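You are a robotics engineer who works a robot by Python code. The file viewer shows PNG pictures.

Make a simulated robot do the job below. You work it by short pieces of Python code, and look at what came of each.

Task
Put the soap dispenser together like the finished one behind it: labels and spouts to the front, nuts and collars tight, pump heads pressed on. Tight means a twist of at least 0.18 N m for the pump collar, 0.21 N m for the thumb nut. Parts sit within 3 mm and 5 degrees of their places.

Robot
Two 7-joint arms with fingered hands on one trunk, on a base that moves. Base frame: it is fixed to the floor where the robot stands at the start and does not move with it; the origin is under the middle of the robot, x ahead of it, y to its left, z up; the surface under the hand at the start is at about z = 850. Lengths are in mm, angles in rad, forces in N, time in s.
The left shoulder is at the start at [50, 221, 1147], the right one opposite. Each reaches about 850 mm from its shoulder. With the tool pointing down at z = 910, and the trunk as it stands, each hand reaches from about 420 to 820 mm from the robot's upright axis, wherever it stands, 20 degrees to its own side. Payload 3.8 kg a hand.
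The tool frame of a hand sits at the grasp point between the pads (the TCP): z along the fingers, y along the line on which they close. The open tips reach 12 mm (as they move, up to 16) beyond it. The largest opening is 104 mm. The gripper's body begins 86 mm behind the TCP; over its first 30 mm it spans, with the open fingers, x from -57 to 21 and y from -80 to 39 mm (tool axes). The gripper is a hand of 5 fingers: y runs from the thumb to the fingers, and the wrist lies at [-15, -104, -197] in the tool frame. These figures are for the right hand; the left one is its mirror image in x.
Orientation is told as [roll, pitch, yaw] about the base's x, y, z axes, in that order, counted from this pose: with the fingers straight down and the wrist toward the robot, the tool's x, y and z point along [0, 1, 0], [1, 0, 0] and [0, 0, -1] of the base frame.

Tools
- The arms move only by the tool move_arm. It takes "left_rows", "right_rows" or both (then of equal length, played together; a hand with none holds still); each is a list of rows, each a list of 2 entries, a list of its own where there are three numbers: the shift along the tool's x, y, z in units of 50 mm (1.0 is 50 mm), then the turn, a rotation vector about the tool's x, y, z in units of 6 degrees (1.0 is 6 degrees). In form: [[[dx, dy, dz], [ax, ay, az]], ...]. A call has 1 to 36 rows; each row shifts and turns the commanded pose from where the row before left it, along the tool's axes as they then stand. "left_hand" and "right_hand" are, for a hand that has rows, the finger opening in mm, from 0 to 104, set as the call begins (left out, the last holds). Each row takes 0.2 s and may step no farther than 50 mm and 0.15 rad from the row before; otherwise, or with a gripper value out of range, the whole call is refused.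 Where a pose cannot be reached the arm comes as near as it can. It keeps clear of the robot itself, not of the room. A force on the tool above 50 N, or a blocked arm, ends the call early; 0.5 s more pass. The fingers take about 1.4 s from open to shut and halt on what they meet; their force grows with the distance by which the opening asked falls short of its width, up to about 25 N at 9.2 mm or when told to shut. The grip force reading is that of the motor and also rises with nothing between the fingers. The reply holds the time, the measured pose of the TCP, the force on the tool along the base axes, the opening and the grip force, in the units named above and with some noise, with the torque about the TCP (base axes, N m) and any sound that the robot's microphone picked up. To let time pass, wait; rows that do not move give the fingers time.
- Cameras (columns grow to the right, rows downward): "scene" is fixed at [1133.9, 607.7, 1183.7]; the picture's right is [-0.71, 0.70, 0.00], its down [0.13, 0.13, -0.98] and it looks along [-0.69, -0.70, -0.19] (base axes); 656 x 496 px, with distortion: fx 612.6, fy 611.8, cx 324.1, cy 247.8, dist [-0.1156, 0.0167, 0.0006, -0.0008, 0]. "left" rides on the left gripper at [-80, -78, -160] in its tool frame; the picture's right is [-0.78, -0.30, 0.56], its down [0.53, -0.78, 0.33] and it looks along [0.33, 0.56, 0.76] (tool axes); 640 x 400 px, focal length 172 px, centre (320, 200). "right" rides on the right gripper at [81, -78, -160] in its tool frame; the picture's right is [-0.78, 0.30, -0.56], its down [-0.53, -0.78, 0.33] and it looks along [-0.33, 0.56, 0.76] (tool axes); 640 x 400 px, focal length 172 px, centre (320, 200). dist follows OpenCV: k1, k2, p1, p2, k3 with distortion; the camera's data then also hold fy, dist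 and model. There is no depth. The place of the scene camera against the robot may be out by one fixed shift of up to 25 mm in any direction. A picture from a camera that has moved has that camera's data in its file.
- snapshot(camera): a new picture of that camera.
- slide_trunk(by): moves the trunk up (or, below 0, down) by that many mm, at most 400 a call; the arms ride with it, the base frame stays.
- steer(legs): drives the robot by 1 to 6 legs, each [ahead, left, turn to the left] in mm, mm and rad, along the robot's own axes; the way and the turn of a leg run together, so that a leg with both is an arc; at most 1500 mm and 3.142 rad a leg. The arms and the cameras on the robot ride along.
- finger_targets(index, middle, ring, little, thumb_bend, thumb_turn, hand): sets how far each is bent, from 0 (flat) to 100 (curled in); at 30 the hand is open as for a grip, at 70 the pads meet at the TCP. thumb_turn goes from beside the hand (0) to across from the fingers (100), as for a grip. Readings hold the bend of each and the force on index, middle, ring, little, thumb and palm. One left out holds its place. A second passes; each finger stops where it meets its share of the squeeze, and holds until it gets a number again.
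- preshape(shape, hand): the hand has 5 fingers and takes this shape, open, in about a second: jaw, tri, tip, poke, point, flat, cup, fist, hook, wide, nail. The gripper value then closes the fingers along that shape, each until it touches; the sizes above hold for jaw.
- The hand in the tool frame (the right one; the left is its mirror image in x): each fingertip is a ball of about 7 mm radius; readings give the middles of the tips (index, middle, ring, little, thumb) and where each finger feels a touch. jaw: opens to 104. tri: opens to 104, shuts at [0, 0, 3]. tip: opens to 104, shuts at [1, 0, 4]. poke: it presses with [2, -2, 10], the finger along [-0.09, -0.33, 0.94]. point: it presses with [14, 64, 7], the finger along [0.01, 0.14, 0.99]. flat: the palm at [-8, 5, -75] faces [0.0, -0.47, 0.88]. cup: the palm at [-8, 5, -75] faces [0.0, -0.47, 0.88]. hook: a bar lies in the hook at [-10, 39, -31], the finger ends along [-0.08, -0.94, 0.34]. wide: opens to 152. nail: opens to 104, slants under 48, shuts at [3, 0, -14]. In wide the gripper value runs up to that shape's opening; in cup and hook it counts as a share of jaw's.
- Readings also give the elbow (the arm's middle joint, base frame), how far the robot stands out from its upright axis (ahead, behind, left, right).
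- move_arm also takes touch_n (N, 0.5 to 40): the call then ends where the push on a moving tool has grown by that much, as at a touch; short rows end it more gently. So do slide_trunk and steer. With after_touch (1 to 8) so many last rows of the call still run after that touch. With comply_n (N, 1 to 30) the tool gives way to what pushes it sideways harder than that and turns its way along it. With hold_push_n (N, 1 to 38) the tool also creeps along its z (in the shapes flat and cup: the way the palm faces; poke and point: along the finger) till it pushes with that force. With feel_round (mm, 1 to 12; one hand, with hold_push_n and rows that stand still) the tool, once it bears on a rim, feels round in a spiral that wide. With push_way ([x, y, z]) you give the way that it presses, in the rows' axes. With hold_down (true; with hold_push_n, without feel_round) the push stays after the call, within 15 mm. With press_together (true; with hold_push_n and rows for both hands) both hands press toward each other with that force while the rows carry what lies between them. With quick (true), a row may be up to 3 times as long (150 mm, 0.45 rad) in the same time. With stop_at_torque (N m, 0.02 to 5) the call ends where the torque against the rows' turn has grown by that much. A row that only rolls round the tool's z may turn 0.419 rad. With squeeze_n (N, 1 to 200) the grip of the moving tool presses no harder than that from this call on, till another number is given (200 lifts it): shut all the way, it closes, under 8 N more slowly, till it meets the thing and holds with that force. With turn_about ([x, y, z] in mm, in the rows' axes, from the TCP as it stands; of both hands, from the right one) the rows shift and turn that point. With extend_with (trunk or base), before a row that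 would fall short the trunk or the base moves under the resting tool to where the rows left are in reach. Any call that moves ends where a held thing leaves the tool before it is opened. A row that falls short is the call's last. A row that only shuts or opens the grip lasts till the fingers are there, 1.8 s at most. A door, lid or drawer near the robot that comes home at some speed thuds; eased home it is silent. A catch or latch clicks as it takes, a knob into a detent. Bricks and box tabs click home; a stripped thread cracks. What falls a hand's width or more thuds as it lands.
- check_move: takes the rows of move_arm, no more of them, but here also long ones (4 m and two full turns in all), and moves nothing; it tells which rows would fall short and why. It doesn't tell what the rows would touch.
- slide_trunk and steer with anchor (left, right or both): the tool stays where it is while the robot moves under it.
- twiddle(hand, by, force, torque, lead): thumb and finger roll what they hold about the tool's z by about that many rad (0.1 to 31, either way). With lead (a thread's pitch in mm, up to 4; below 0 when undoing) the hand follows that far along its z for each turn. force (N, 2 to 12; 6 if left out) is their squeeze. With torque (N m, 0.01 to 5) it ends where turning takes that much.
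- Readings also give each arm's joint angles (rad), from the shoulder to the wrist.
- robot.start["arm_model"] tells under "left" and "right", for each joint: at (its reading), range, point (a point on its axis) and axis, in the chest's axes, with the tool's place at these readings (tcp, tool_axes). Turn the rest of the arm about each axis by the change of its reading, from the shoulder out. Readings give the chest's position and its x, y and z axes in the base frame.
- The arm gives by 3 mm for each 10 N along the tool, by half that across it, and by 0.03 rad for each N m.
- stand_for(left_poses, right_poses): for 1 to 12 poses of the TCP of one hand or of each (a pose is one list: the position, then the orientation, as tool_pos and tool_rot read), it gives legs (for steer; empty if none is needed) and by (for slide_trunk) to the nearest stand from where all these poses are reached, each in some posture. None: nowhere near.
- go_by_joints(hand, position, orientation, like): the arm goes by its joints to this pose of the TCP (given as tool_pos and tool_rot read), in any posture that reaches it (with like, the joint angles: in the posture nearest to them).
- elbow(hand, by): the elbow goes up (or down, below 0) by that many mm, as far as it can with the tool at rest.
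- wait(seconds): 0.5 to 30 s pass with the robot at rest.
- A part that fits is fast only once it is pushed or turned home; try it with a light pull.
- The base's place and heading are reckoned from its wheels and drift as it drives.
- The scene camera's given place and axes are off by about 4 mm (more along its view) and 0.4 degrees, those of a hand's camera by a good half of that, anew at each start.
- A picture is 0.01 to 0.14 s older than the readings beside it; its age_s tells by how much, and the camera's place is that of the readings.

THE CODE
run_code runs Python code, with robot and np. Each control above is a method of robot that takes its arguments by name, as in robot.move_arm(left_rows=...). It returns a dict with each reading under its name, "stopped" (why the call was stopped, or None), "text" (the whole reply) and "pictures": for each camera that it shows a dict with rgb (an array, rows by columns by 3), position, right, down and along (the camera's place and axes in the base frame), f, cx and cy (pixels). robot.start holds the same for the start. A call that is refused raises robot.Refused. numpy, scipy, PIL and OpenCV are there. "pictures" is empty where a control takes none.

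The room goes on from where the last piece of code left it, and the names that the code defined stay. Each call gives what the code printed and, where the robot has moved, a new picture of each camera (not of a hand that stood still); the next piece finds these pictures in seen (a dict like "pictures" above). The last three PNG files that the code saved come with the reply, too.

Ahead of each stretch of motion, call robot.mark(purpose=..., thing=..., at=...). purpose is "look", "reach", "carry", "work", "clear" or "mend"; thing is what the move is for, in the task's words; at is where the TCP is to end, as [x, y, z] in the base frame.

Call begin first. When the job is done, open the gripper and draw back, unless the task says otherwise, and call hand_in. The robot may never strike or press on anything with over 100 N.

Request:
begin()

```text
The code runs in /workdir/runs/start0.
t: 0.0
left_tool_pos: [510.7, 29.3, 1181.0]
left_tool_rot: [-0.001, 0.001, -0.001]
left_force: [0.5, -0.3, 0.5]
left_torque: [-0.01, -0.04, -0.05]
left_opening: 103.7
left_grasp_force: 0.1
left_shape: jaw
left_bend: [30.0, 30.0, 30.0, 30.0, 30.0, 97.0]
left_finger forces: [0.0, 0.0, 0.0, 0.0, 0.0, 0.0]
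left_fingertips: [[-5.7, 57.5, 2.6], [11.6, 58.9, 3.6], [27.9, 60.7, 0.4], [42.6, 57.5, -18.7], [0.0, -59.4, 2.4]]
left_joint angles: [1.728, 0.311, -0.888, 1.672, 0.958, -2.011, 1.009]
left_elbow: [333.3, 288.6, 1171.1]
right_tool_pos: [457.7, -381.9, 1070.8]
right_tool_rot: [0.001, 0.0, -0.001]
right_force: [-0.5, -0.3, -0.7]
right_torque: [-0.02, 0.0, -0.02]
right_opening: 103.7
right_grasp_force: 0.1
right_shape: jaw
right_bend: [30.0, 30.0, 30.0, 30.0, 30.0, 97.0]
right_finger forces: [0.1, 0.1, 0.0, 0.0, 0.1, 0.0]
right_fingertips: [[5.5, 57.7, 3.4], [-10.6, 59.3, 3.5], [-27.8, 58.9, -0.2], [-43.0, 57.3, -19.0], [-0.3, -58.9, 2.0]]
right_joint angles: [0.225, 1.443, 0.358, 2.063, 1.377, -1.442, 0.449]
right_elbow: [78.7, -511.0, 1124.8]
trunk travel left (down, up): [-225.0, 231.0]
robot x, y, heading: [5.3, 4.2, -0.001]
stands out: [587.0, 326.0, 362.0, 580.0]
chest position: [10.5, -1.1, 1152.1]
chest axes: [[0.99, 0.0, -0.1411], [0.0, 1.0, 0.0001], [0.1411, -0.0001, 0.99]]
at 0 s; pictures: scene, right, left
```

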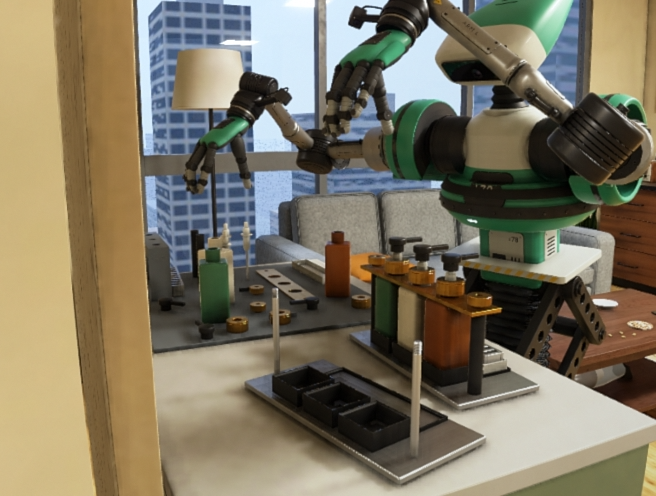

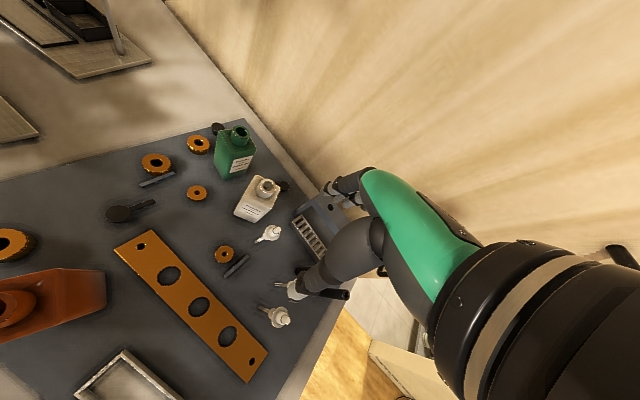

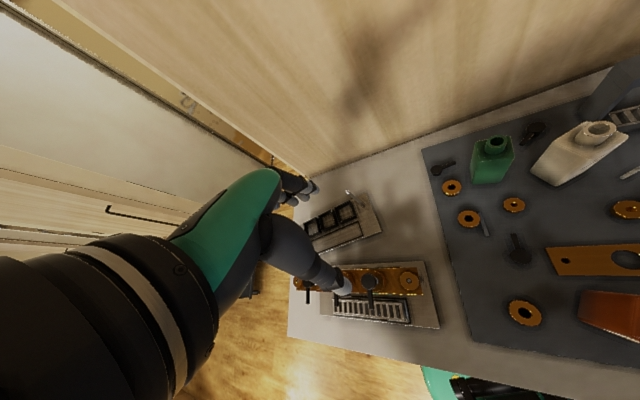

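```python
import cv2, json, pickle
from PIL import Image
S=robot.start
print(S.keys())
for k,p in S['pictures'].items():
    print(k,{a:(b if a!='rgb' else b.shape) for a,b in p.items()})
def save(rgb,name,box=None,scale=3):
    im=Image.fromarray(np.asarray(rgb).astype(np.uint8))
    if box: im=im.crop(box)
    im=im.resize((int(im.width*scale),int(im.height*scale)),Image.BICUBIC)
    im.save(name)
P0=S['pictures']
save(P0['scene']['rgb'],'a.png',(130,200,400,370),5)
save(P0['scene']['rgb'],'b.png',(230,220,560,496),4)
save(P0['right']['rgb'],'c.png',(0,100,380,400),4)
print(json.dumps(S['arm_model'],default=lambda o:np.asarray(o).tolist()))
```

```text
dict_keys(['stopped', 'text', 't', 'left_tool_pos', 'left_tool_rot', 'left_force', 'left_torque', 'left_opening', 'left_grasp_force', 'left_shape', 'left_bend', 'left_finger forces', 'left_fingertips', 'left_joint angles', 'left_elbow', 'right_tool_pos', 'right_tool_rot', 'right_force', 'right_torque', 'right_opening', 'right_grasp_force', 'right_shape', 'right_bend', 'right_finger forces', 'right_fingertips', 'right_joint angles', 'right_elbow', 'trunk travel left (down, up)', 'robot x, y, heading', 'stands out', 'chest position', 'chest axes', 'pictures', 'arm_model'])
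scene {'position': array([1133.9,  607.7, 1183.7]), 'right': array([-0.7149,  0.6992,  0.    ]), 'down': array([ 0.1315,  0.1345, -0.9821]), 'along': array([-0.6867, -0.7021, -0.1881]), 'f': 612.6, 'cx': 324.1, 'cy': 247.8, 'fy': 611.8, 'dist': array([-0.1156,  0.0167,  0.0006, -0.0008,  0.    ]), 'model': 'radial', 'age_s': 0.104, 'rgb': (496, 656, 3)}
right {'position': array([ 380. , -303.3, 1230. ]), 'right': array([ 0.295 , -0.7776,  0.5554]), 'down': array([-0.7781, -0.5329, -0.3326]), 'along': array([ 0.5546, -0.334 , -0.7622]), 'f': 171.9, 'cx': 320.0, 'cy': 200.0, 'age_s': 0.038, 'rgb': (400, 640, 3)}
left {'position': array([ 433.8,  -52.1, 1340.6]), 'right': array([-0.2977, -0.7756, -0.5565]), 'down': array([-0.7775,  0.5353, -0.3301]), 'along': array([ 0.554 ,  0.3344, -0.7624]), 'f': 171.9, 'cx': 320.0, 'cy': 200.0, 'age_s': 0.029, 'rgb': (400, 640, 3)}
{"left": {"at": [1.7277, 0.31015, -0.88785, 1.67168, 0.95784, -2.0101, 1.00897], "range": [[-1.15192, 2.96706], [-0.40143, 2.56563], [-2.56563, 2.56563], [0.03491, 2.51327], [-2.86234, 2.86234], [-2.00713, 2.00713], [-3.00197, 3.00197]], "point": [[39.7, 152.2, 0.2], [39.7, 221.2, 0.2], [122.1, 248.0, 13.3], [318.3, 288.5, 63.2], [350.6, 214.9, 137.0], [359.5, 44.2, 280.2], [398.4, 44.2, 241.3]], "axis": [[0.0, -1.0, 0.0001], [-0.1565, 0.0001, 0.9877], [-0.9405, -0.3053, -0.149], [0.3116, -0.601, -0.736], [-0.0398, 0.7657, -0.642], [-0.5973, -0.5333, -0.599], [-0.7081, -0.0001, 0.7061]], "slides": [false, false, false, false, false, false, false], "tcp": [490.6, 29.2, 99.6], "tool_axes": [[-0.0006, 1.0, -0.0005], [0.9901, 0.0007, 0.1405], [0.1405, -0.0004, -0.9901]]}, "right": {"at": [0.2255, 1.44391, 0.35867, 2.06315, 1.37672, -1.44164, 0.44872], "range": [[-1.15192, 2.96706], [-0.40143, 2.56563], [-2.56563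, 2.56563], [0.03491, 2.51327], [-2.86234, 2.86234], [-2.00713, 2.00713], [-3.00197, 3.00197]], "point": [[39.7, -152.0, 0.2], [39.7, -221.0, 0.2], [42.2, -307.9, -10.6], [72.6, -512.0, -19.5], [160.8, -493.3, 41.8], [321.9, -397.5, 162.7], [360.9, -397.5, 123.9]], "axis": [[0.0, -1.0, 0.0001], [-0.9746, 0.0, -0.2239], [0.0283, -0.992, -0.1233], [-0.5501, -0.1185, 0.8267], [0.7221, 0.4298, 0.5421], [0.3055, -0.9011, 0.3076], [0.7086, -0.0006, -0.7057]], "slides": [false, false, false, false, false, false, false], "tcp": [453.1, -382.6, -17.8], "tool_axes": [[0.0007, 1.0, -0.0002], [0.99, -0.0006, 0.1412], [0.1412, -0.0003, -0.99]]}}
at 0 s; pictures: a.png, b.png, c.png
```

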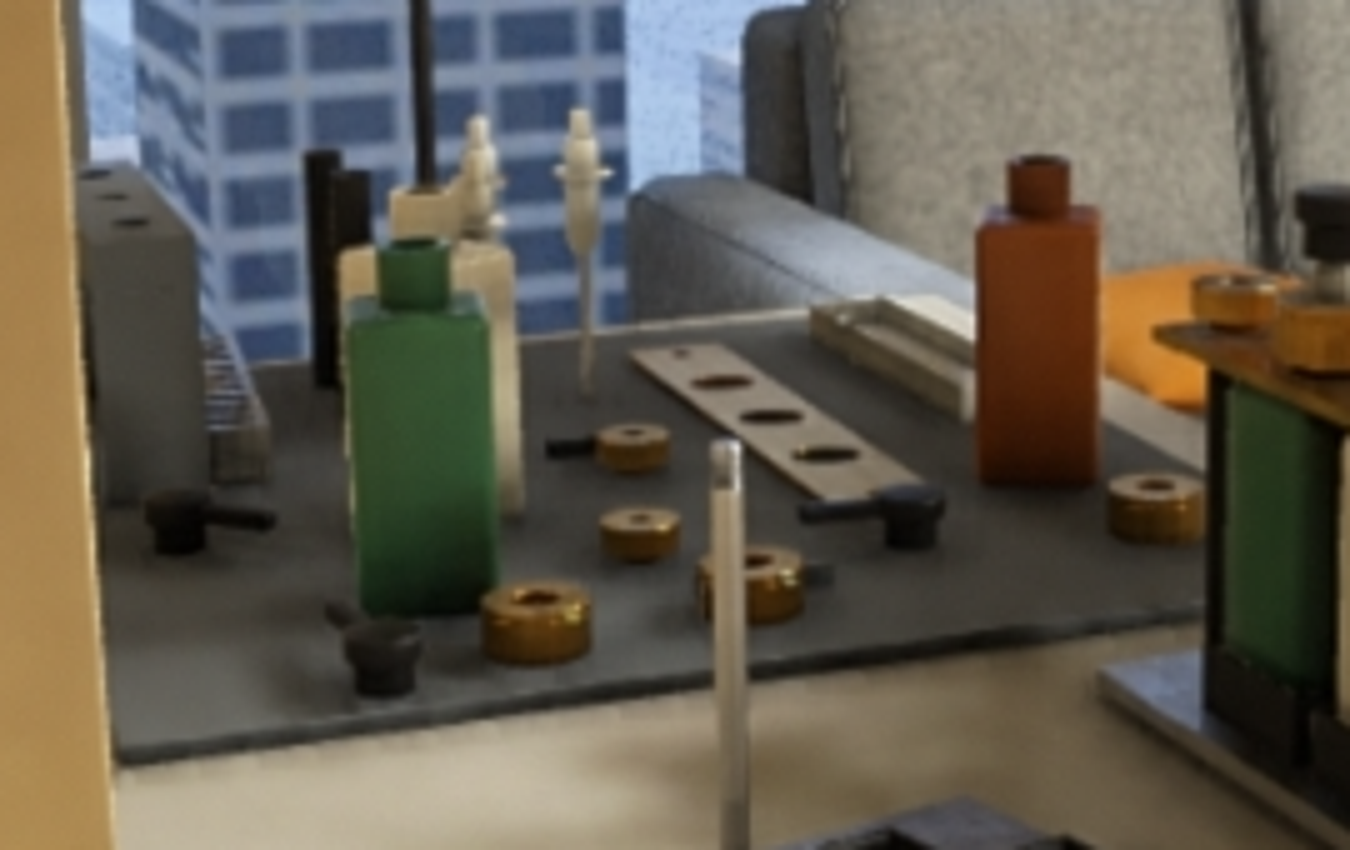

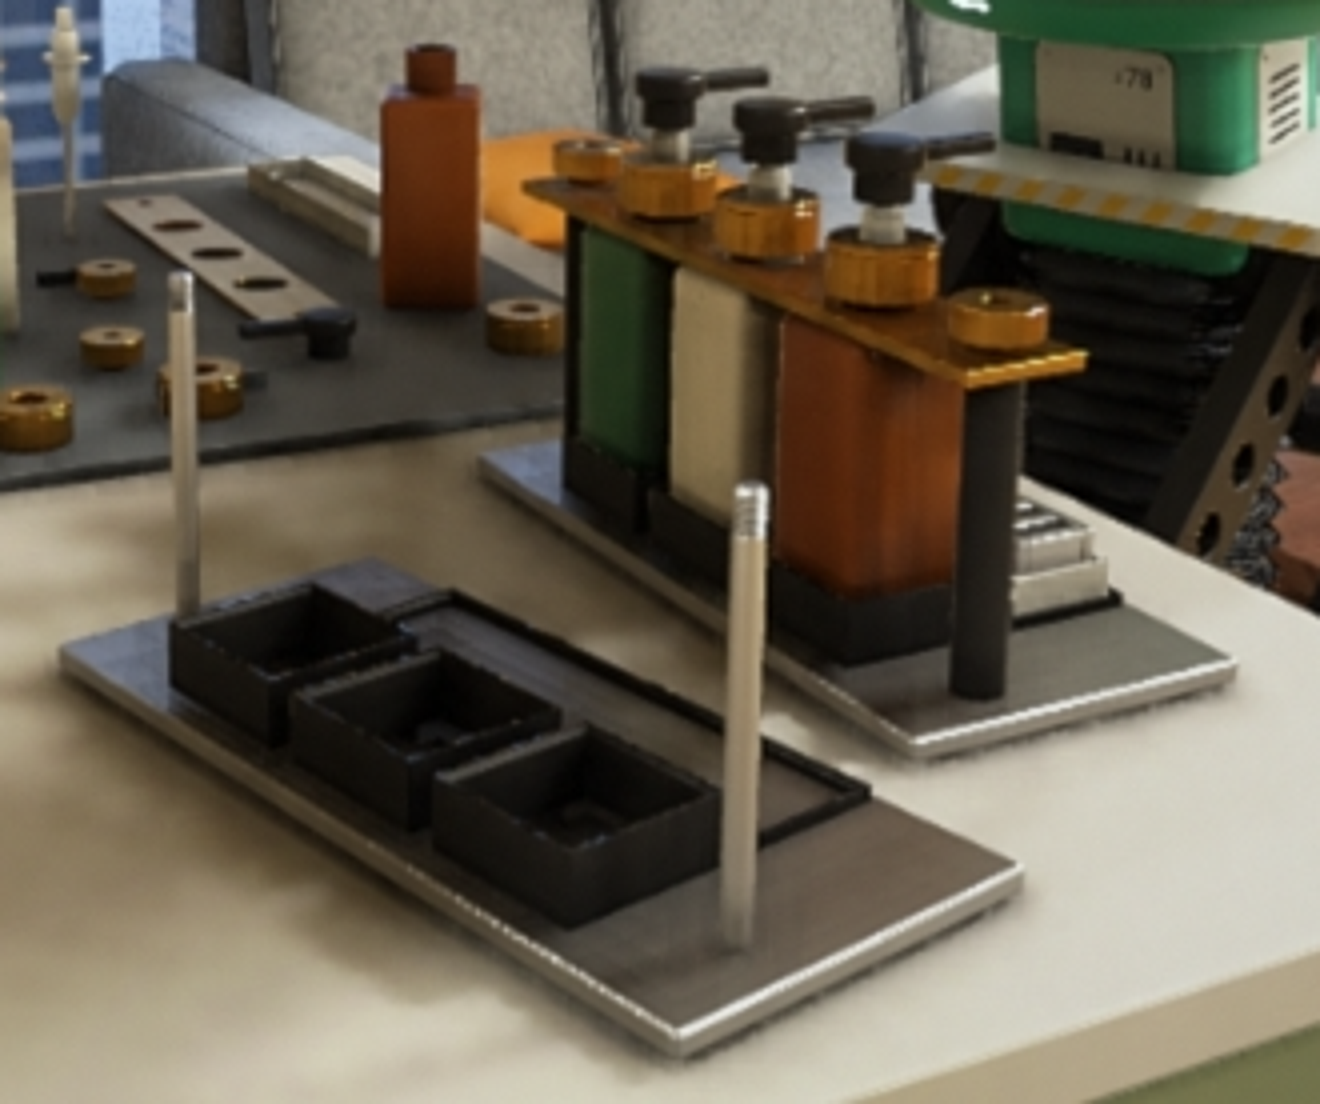

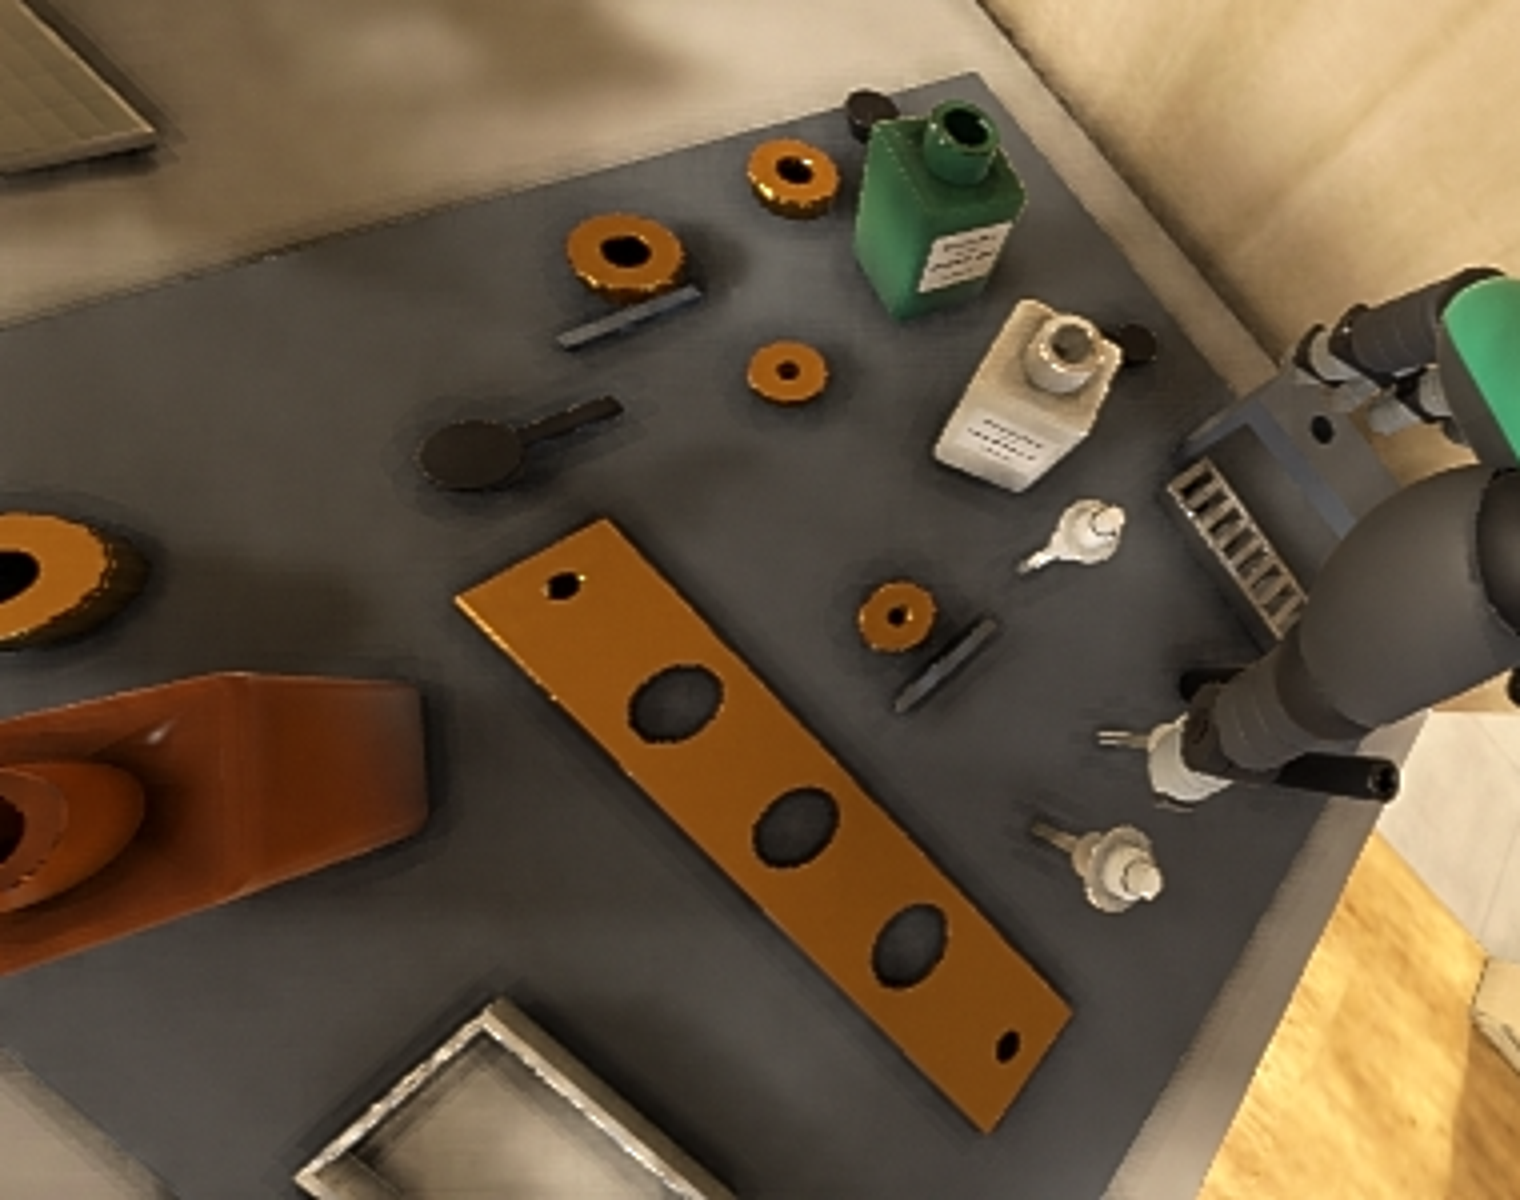

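```python
def proj(p,X):
    X=np.asarray(X,float); d=X-np.asarray(p['position'])
    x=d@np.asarray(p['right']); y=d@np.asarray(p['down']); z=d@np.asarray(p['along'])
    z=np.where(z<1e-3,1e-3,z)
    x=x/z;y=y/z
    if 'dist' in p and p['dist'] is not None:
        k1,k2,p1,p2,k3=p['dist']; r2=x*x+y*y
        r2=np.minimum(r2,2.0)
        rad=1+k1*r2+k2*r2*r2+k3*r2**3
        x,y=x*rad+2*p1*x*y+p2*(r2+2*x*x), y*rad+p1*(r2+2*y*y)+2*p2*x*y
    return np.stack([p['f']*x+p['cx'],p.get('fy',p['f'])*y+p['cy']],-1)
def ray(p,uv):
    u,v=uv
    x=(u-p['cx'])/p['f']; y=(v-p['cy'])/p.get('fy',p['f'])
    if 'dist' in p and p['dist'] is not None:
        K=np.eye(3); r=cv2.undistortPoints(np.array([[[x,y]]],float),K,np.asarray(p['dist'],float))
        x,y=r[0,0]
    d=x*np.asarray(p['right'])+y*np.asarray(p['down'])+np.asarray(p['along'])
    return np.asarray(p['position'],float),d/np.linalg.norm(d)
def onz(p,uv,z):
    o,d=ray(p,uv); return o+d*(z-o[2])/d[2]
def tri(*obs):
    A=np.zeros((3,3));b=np.zeros(3);R=[]
    for p,uv in obs:
        o,d=ray(p,uv);M=np.eye(3)-np.outer(d,d);A+=M;b+=M@o;R.append((o,M))
    X=np.linalg.solve(A,b)
    return X.round(1),[round(float(np.linalg.norm(M@(X-o))),1) for o,M in R]
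def ortho(p,z,xr,yr,s=2,name=None,grid=50,pts=None):
    # picture: up=+x, right=-y
    xs=np.arange(xr[1],xr[0],-1/s); ys=np.arange(yr[1],yr[0],-1/s)
    Y,X=np.meshgrid(ys,xs)
    uv=proj(p,np.stack([X,Y,np.full_like(X,z)],-1)).astype(np.float32)
    im=cv2.remap(np.asarray(p['rgb']).astype(np.uint8),uv[...,0],uv[...,1],cv2.INTER_CUBIC)
    im=np.ascontiguousarray(im)
    if grid:
        ov=im.copy()
        for x in np.arange(np.ceil(xr[0]/grid)*grid,xr[1],grid):
            r=int(round((xr[1]-x)*s)); cv2.line(ov,(0,r),(im.shape[1],r),(0,255,255),1)
        for y in np.arange(np.ceil(yr[0]/grid)*grid,yr[1],grid):
            c=int(round((yr[1]-y)*s)); cv2.line(ov,(c,0),(c,im.shape[0]),(0,255,255),1)
        im=cv2.addWeighted(ov,0.3,im,0.7,0)
        for x in np.arange(np.ceil(xr[0]/grid)*grid,xr[1],grid):
            r=int(round((xr[1]-x)*s)); cv2.putText(im,str(int(x)),(2,r-2),0,0.45,(255,255,0),1)
        for y in np.arange(np.ceil(yr[0]/grid)*grid,yr[1],grid):
            c=int(round((yr[1]-y)*s)); cv2.putText(im,str(int(y)),(c+2,12),0,0.45,(255,255,0),1)
    if pts is not None:
        for q in pts:
            cv2.drawMarker(im,(int(round((yr[1]-q[1])*s)),int(round((xr[1]-q[0])*s))),(255,0,0),0,12,1)
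    if name: Image.fromarray(im).save(name)
    return im
ortho(P0['right'],853,(200,800),(-700,0),2,'a.png')
ortho(P0['left'],850,(200,850),(-500,400),1.6,'b.png')
save(P0['left']['rgb'],'c.png',(270,100,640,400),4);
```

```text
at 0 s; pictures: a.png, b.png, c.png
```

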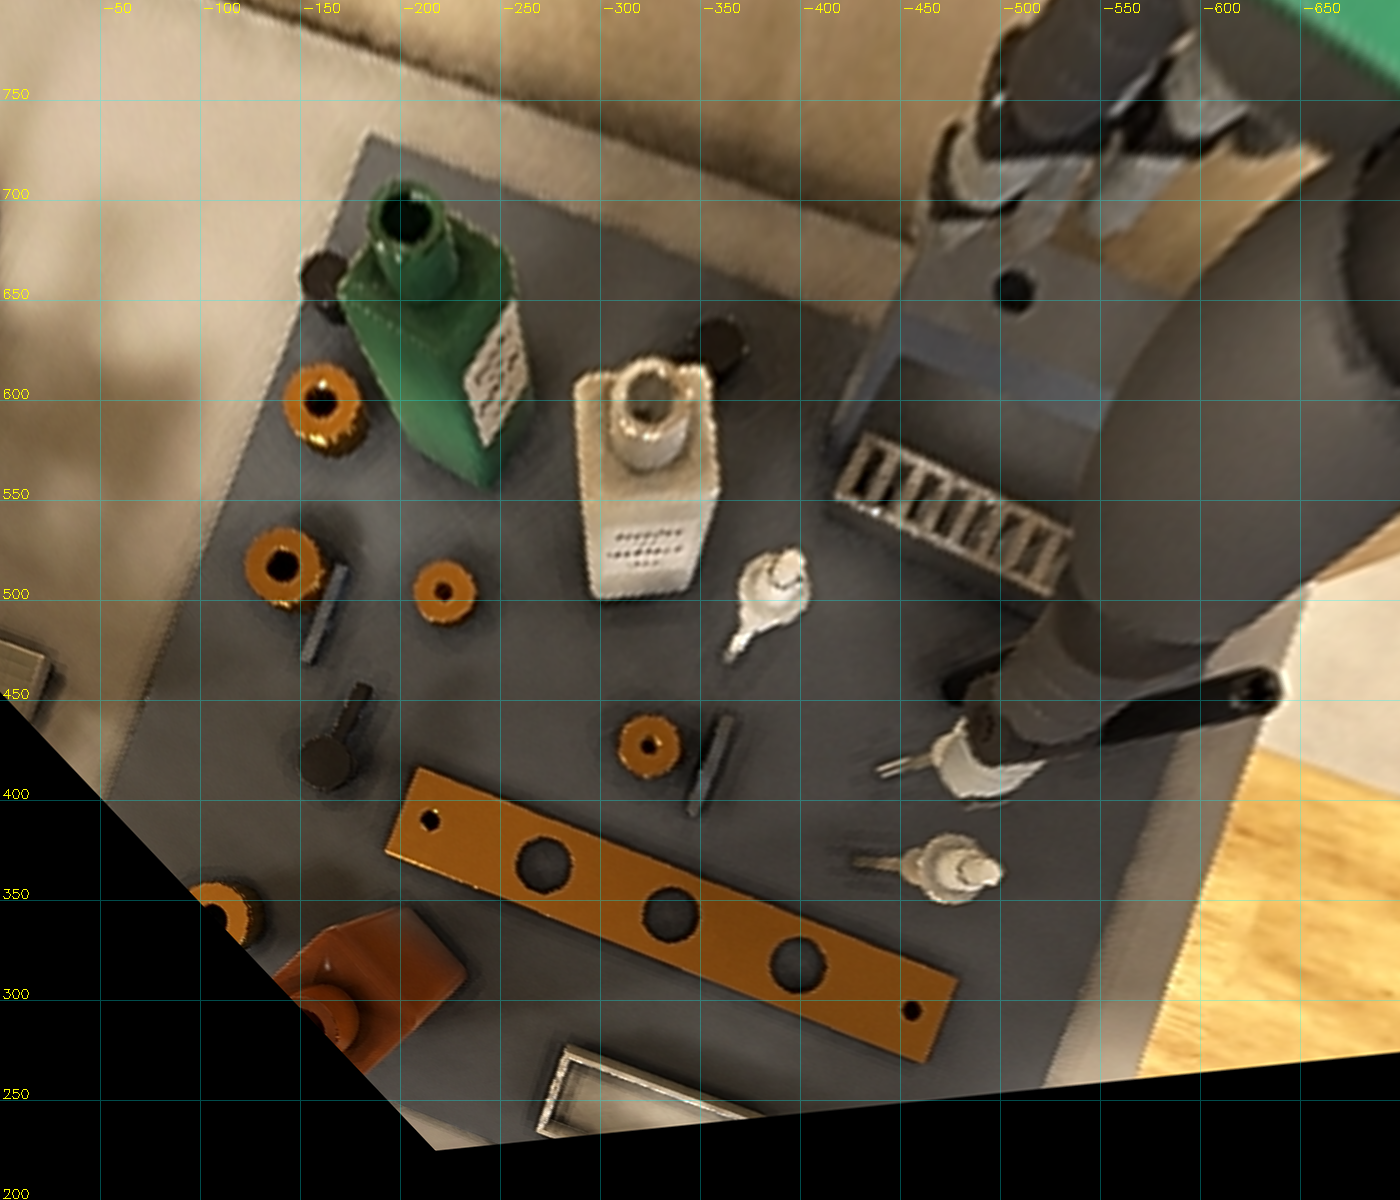

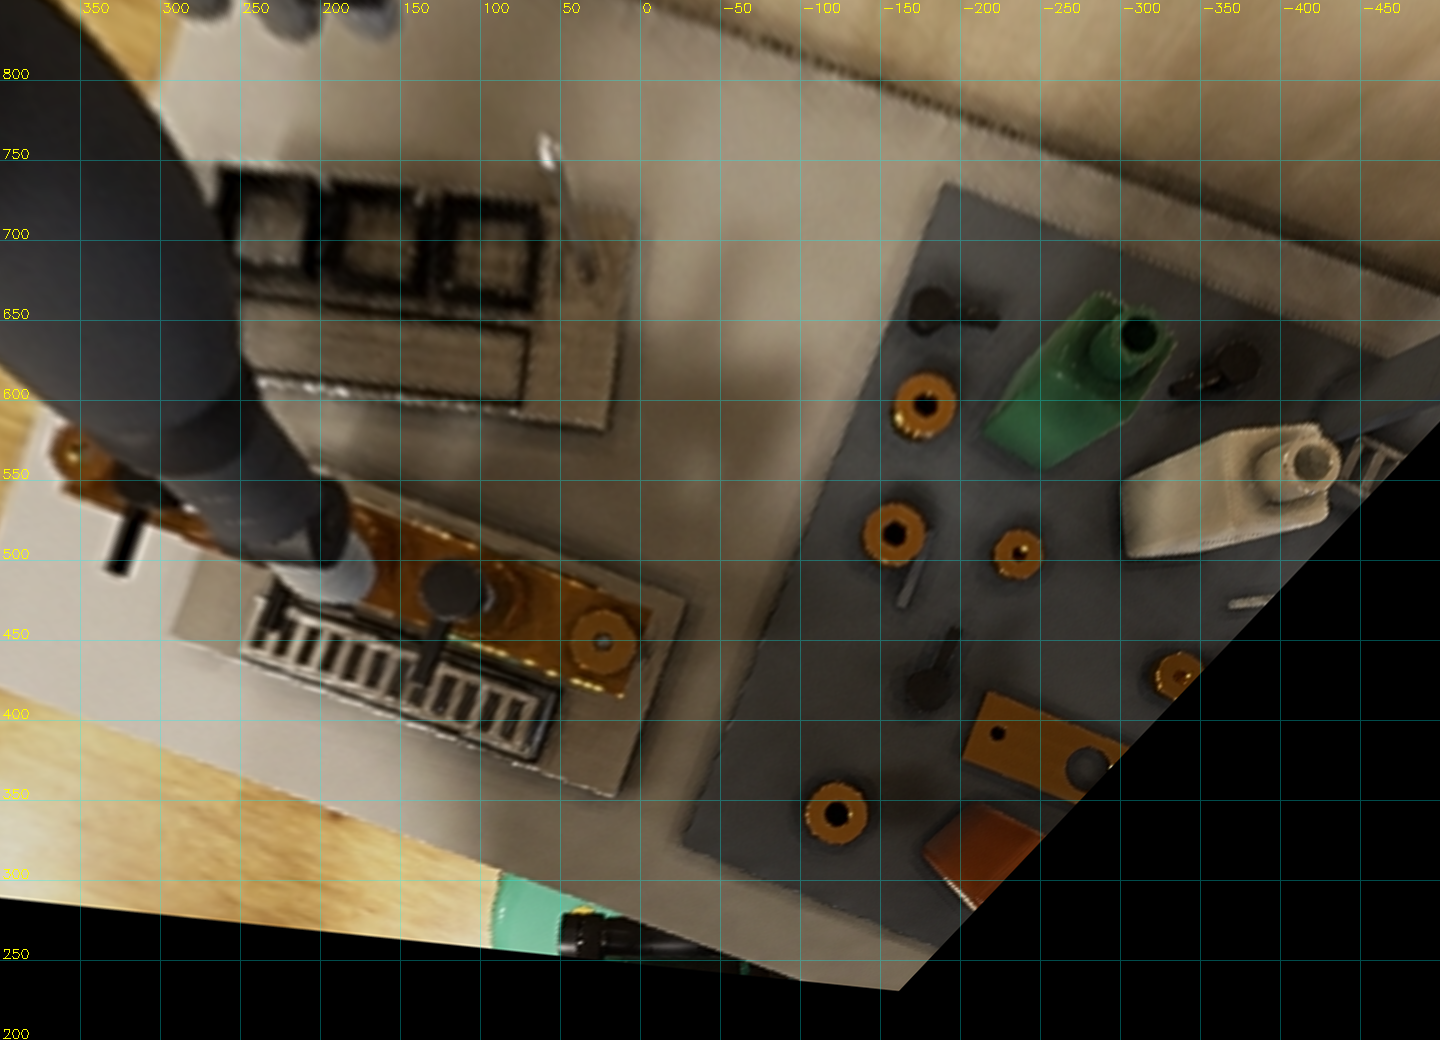

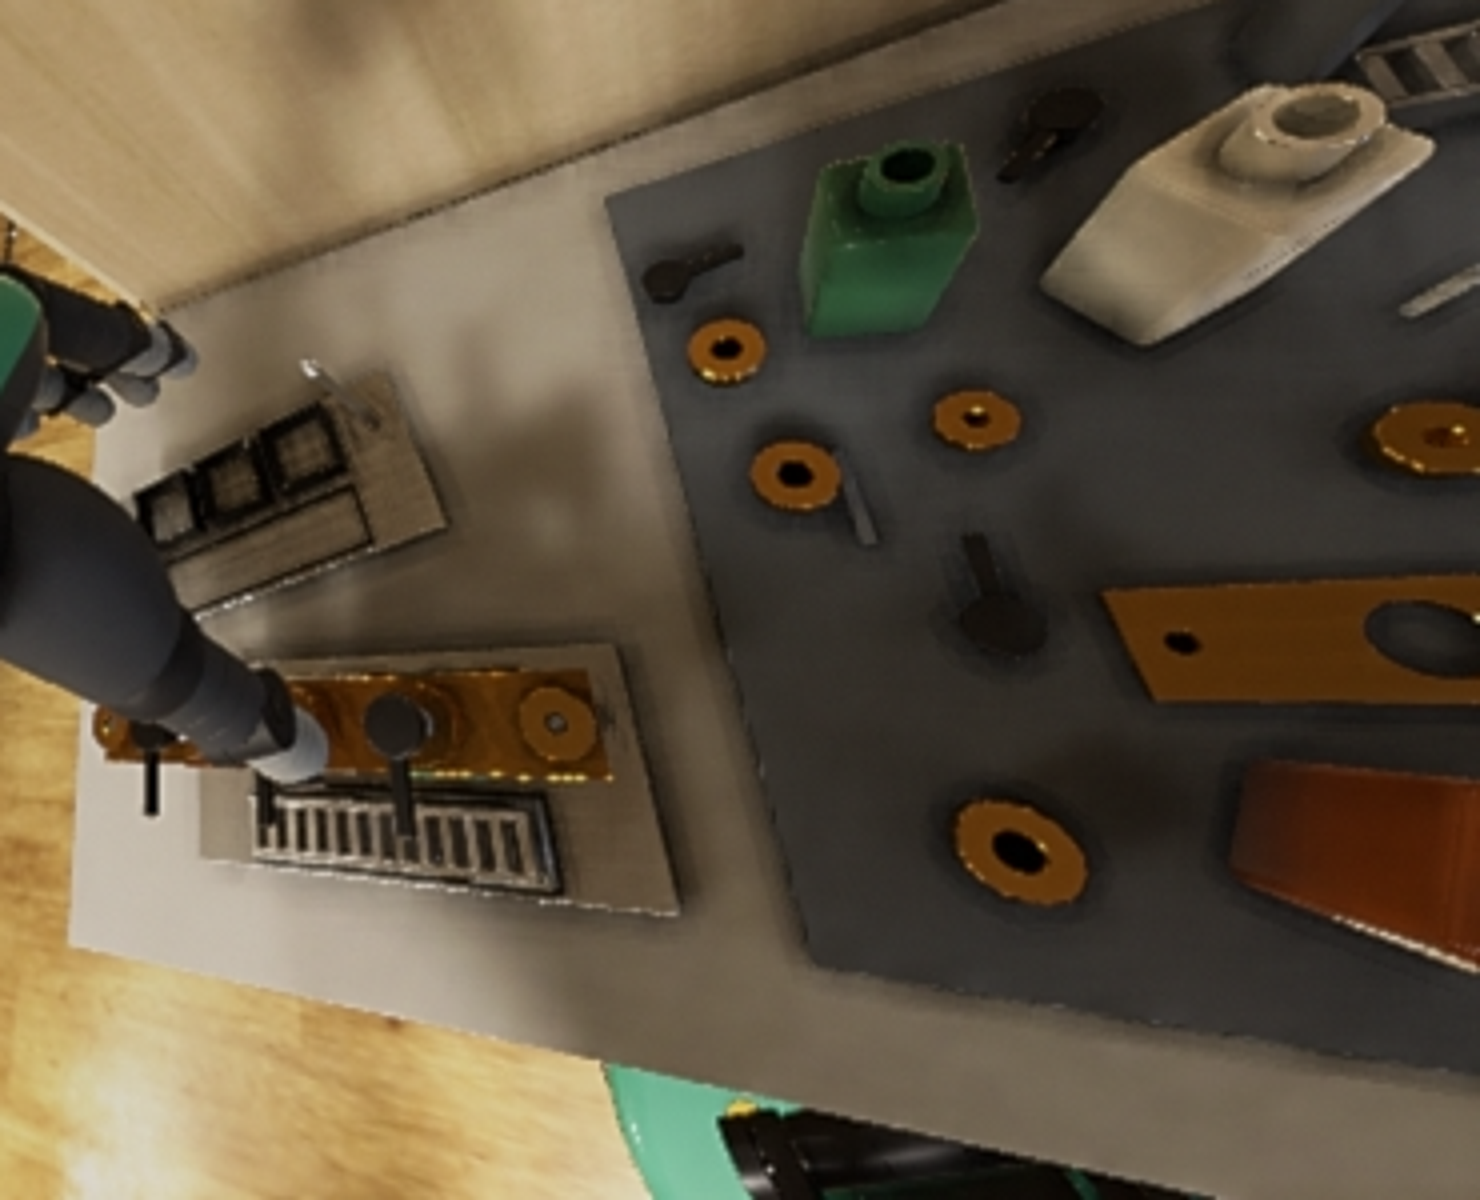

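```python
def snap(cam,n=6):
    ps=[]
    for i in range(n):
        r=robot.snapshot(camera=cam); ps.append(r['pictures'][cam])
    p=dict(ps[-1]); p['rgb']=np.mean([q['rgb'].astype(float) for q in ps],0).round().clip(0,255).astype(np.uint8)
    for k in ['position','right','down','along']:
        p[k]=np.mean([q[k] for q in ps],0)
    p['r']={k:v for k,v in r.items() if k!='pictures'}
    return p
A={c:snap(c,6) for c in ['scene','left','right']}
for c in A: print(c,A[c]['position'],A[c]['along'],np.std(A[c]['rgb'].astype(float)-P0[c]['rgb']))
print(A['right']['r']['t'])
def zoom(p,box,scale,name,gamma=1.0,pts=None,grid=10):
    rgb=np.asarray(p['rgb']).astype(float)/255
    rgb=(rgb**gamma*255).astype(np.uint8)
    x0,y0,x1,y1=box
    # output pixel (X,Y) <-> u=x0+X/scale (u: pixel centre = integer)
    X,Y=np.meshgrid(np.arange(int((x1-x0)*scale)),np.arange(int((y1-y0)*scale)))
    im=cv2.remap(rgb,(x0+X/scale).astype(np.float32),(y0+Y/scale).astype(np.float32),cv2.INTER_CUBIC)
    im=np.ascontiguousarray(im)
    if grid:
        for u in range(int(np.ceil(x0/grid)*grid),int(x1),grid):
            c=int((u-x0)*scale); cv2.line(im,(c,0),(c,8),(0,255,255),1); cv2.putText(im,str(u),(c-12,20),0,0.4,(0,255,255),1)
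        for v in range(int(np.ceil(y0/grid)*grid),int(y1),grid):
            c=int((v-y0)*scale); cv2.line(im,(0,c),(8,c),(0,255,255),1); cv2.putText(im,str(v),(10,c+4),0,0.4,(0,255,255),1)
    if pts is not None:
        for q in np.asarray(pts).reshape(-1,2):
            cv2.circle(im,(int(round((q[0]-x0)*scale)),int(round((q[1]-y0)*scale))),2,(255,0,255),-1)
    if name: Image.fromarray(im).save(name)
    return im
zoom(A['scene'],(140,210,300,350),8,'a.png',0.7)
zoom(A['right'],(200,110,380,350),6,'b.png',0.7)
zoom(A['scene'],(150,0,656,300),3,'c.png',0.7,grid=20);
```

```text
scene [1133.9  607.7 1183.7] [-0.6867 -0.7021 -0.1881] 0.8769642842194412
left [ 433.8  -52.1 1340.6] [ 0.554   0.3344 -0.7624] 3.001580928857764
right [ 380.  -303.3 1230. ] [ 0.5546 -0.334  -0.7622] 1.728632462211311
Traceback (most recent call last):
  File "code3", line 13, in <module>
    print(A['right']['r']['t'])
          ~~~~~~~~~~~~~~~^^^^^
KeyError: 't'
at 0 s; pictures: none, as the robot has not moved
```

```python
def zoom(p,box,scale,name,gamma=1.0,pts=None,grid=10):
    rgb=np.asarray(p['rgb']).astype(float)/255
    rgb=(rgb**gamma*255).astype(np.uint8)
    x0,y0,x1,y1=box
    X,Y=np.meshgrid(np.arange(int((x1-x0)*scale)),np.arange(int((y1-y0)*scale)))
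    im=cv2.remap(rgb,(x0+X/scale).astype(np.float32),(y0+Y/scale).astype(np.float32),cv2.INTER_CUBIC)
    im=np.ascontiguousarray(im)
    if grid:
        for u in range(int(np.ceil(x0/grid)*grid),int(x1),grid):
            c=int((u-x0)*scale); cv2.line(im,(c,0),(c,8),(0,255,255),1); cv2.putText(im,str(u),(c-12,20),0,0.4,(0,255,255),1)
        for v in range(int(np.ceil(y0/grid)*grid),int(y1),grid):
            c=int((v-y0)*scale); cv2.line(im,(0,c),(8,c),(0,255,255),1); cv2.putText(im,str(v),(10,c+4),0,0.4,(0,255,255),1)
    if pts is not None:
        for q in np.asarray(pts).reshape(-1,2):
            cv2.circle(im,(int(round((q[0]-x0)*scale)),int(round((q[1]-y0)*scale))),2,(255,0,255),-1)
    if name: Image.fromarray(im).save(name)
    return im
print(A['right']['r'])
zoom(A['scene'],(140,210,300,350),8,'a.png',0.7)
zoom(A['right'],(200,110,380,350),6,'b.png',0.7)
zoom(A['scene'],(150,0,656,300),3,'c.png',0.7,grid=20);
```

```text
{'stopped': None, 'text': 'taken', 'taken': ''}
at 0 s; pictures: a.png, b.png, c.png
```

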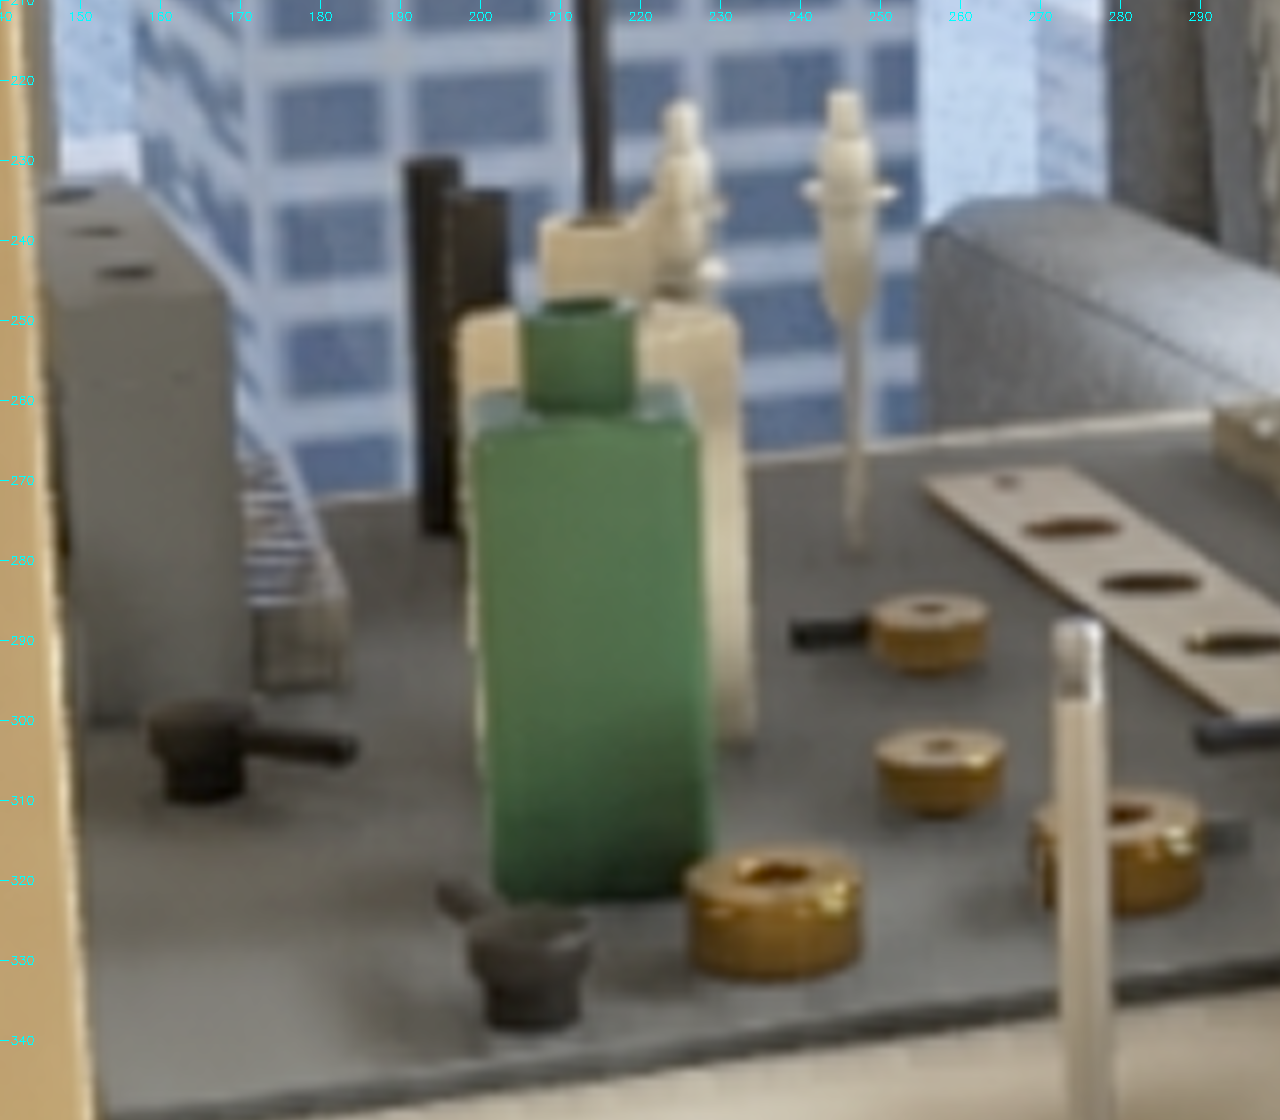

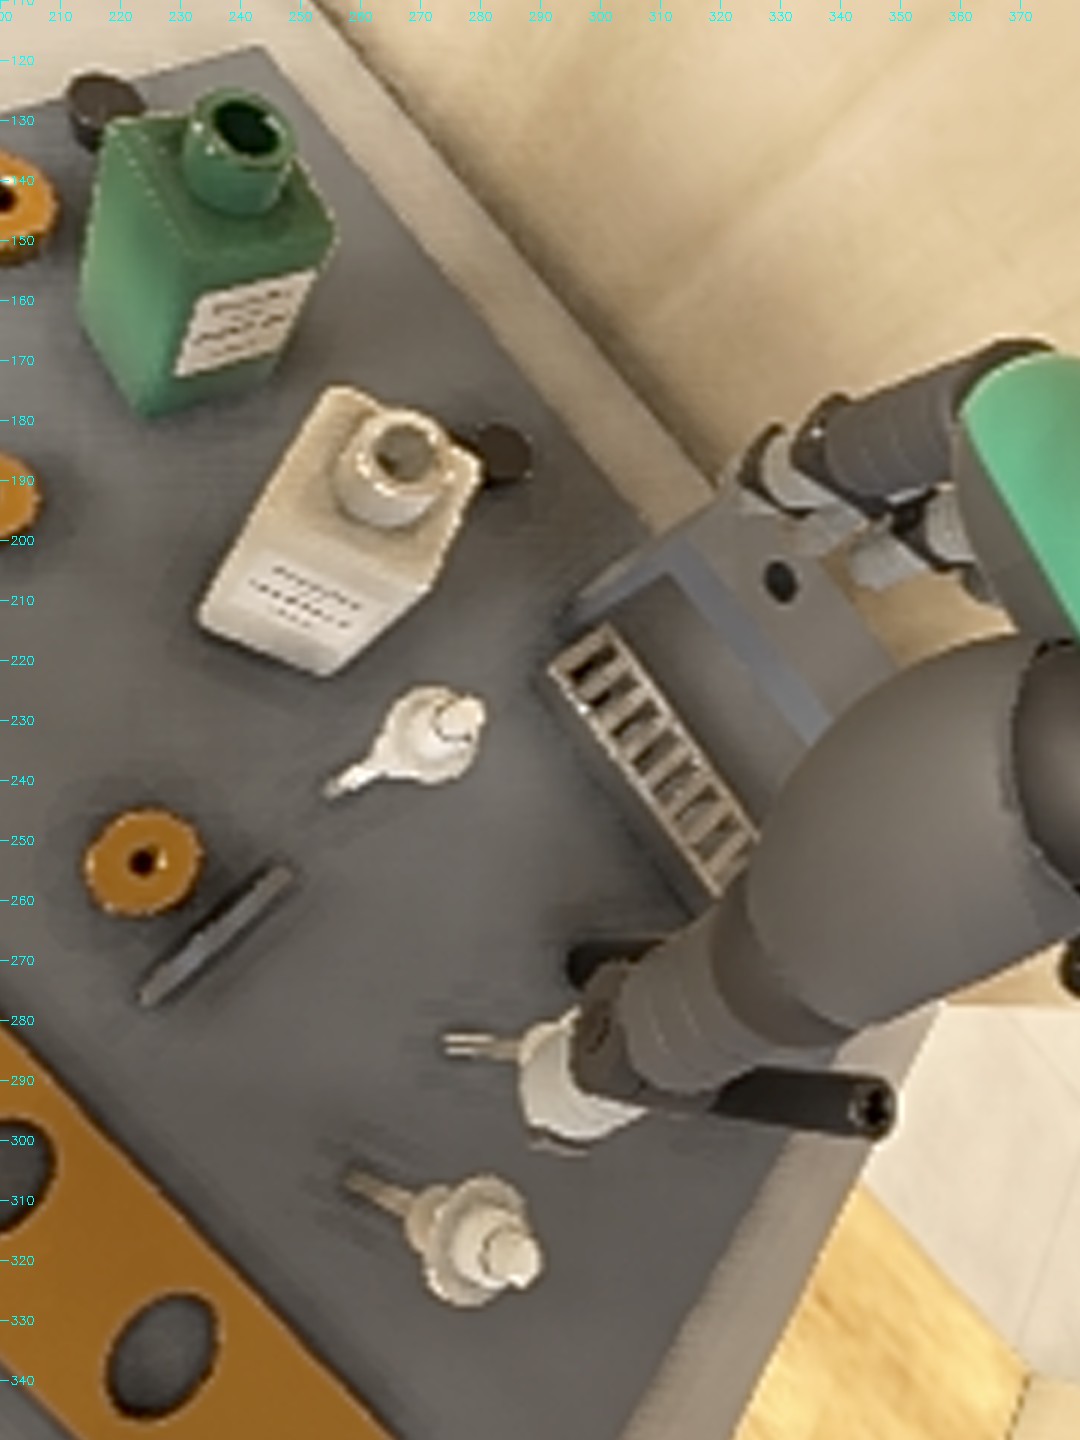

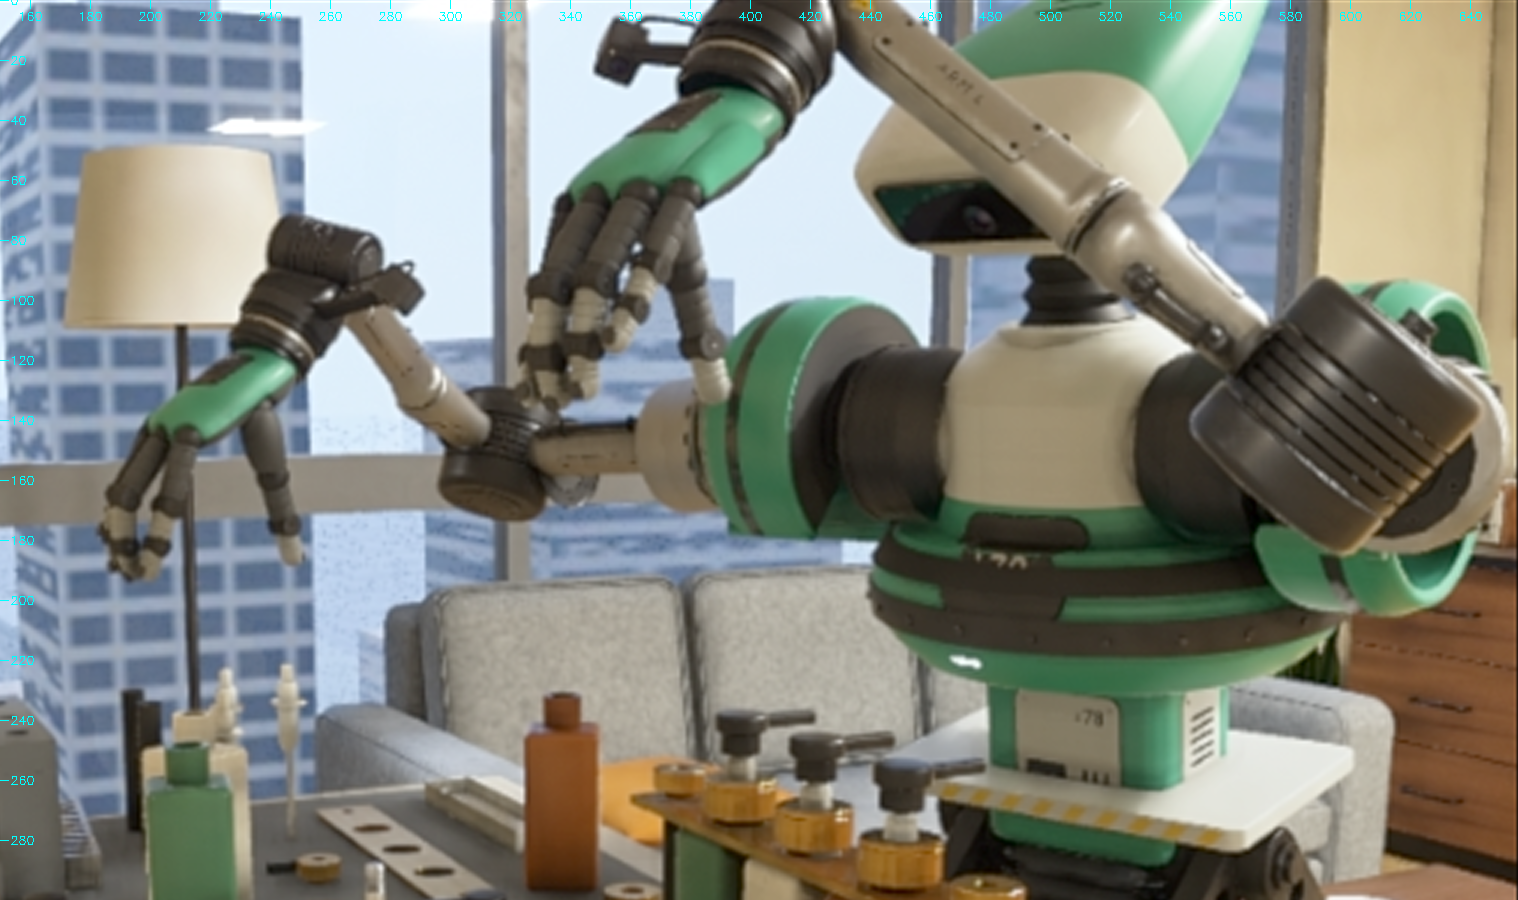

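```python
zoom(A['right'],(90,110,290,270),7,'a.png',0.8)
zoom(A['left'],(410,110,640,280),6.5,'b.png',0.8)
zoom(A['scene'],(250,225,410,340),9,'c.png',0.8);
```

```text
at 0 s; pictures: a.png, b.png, c.png
```

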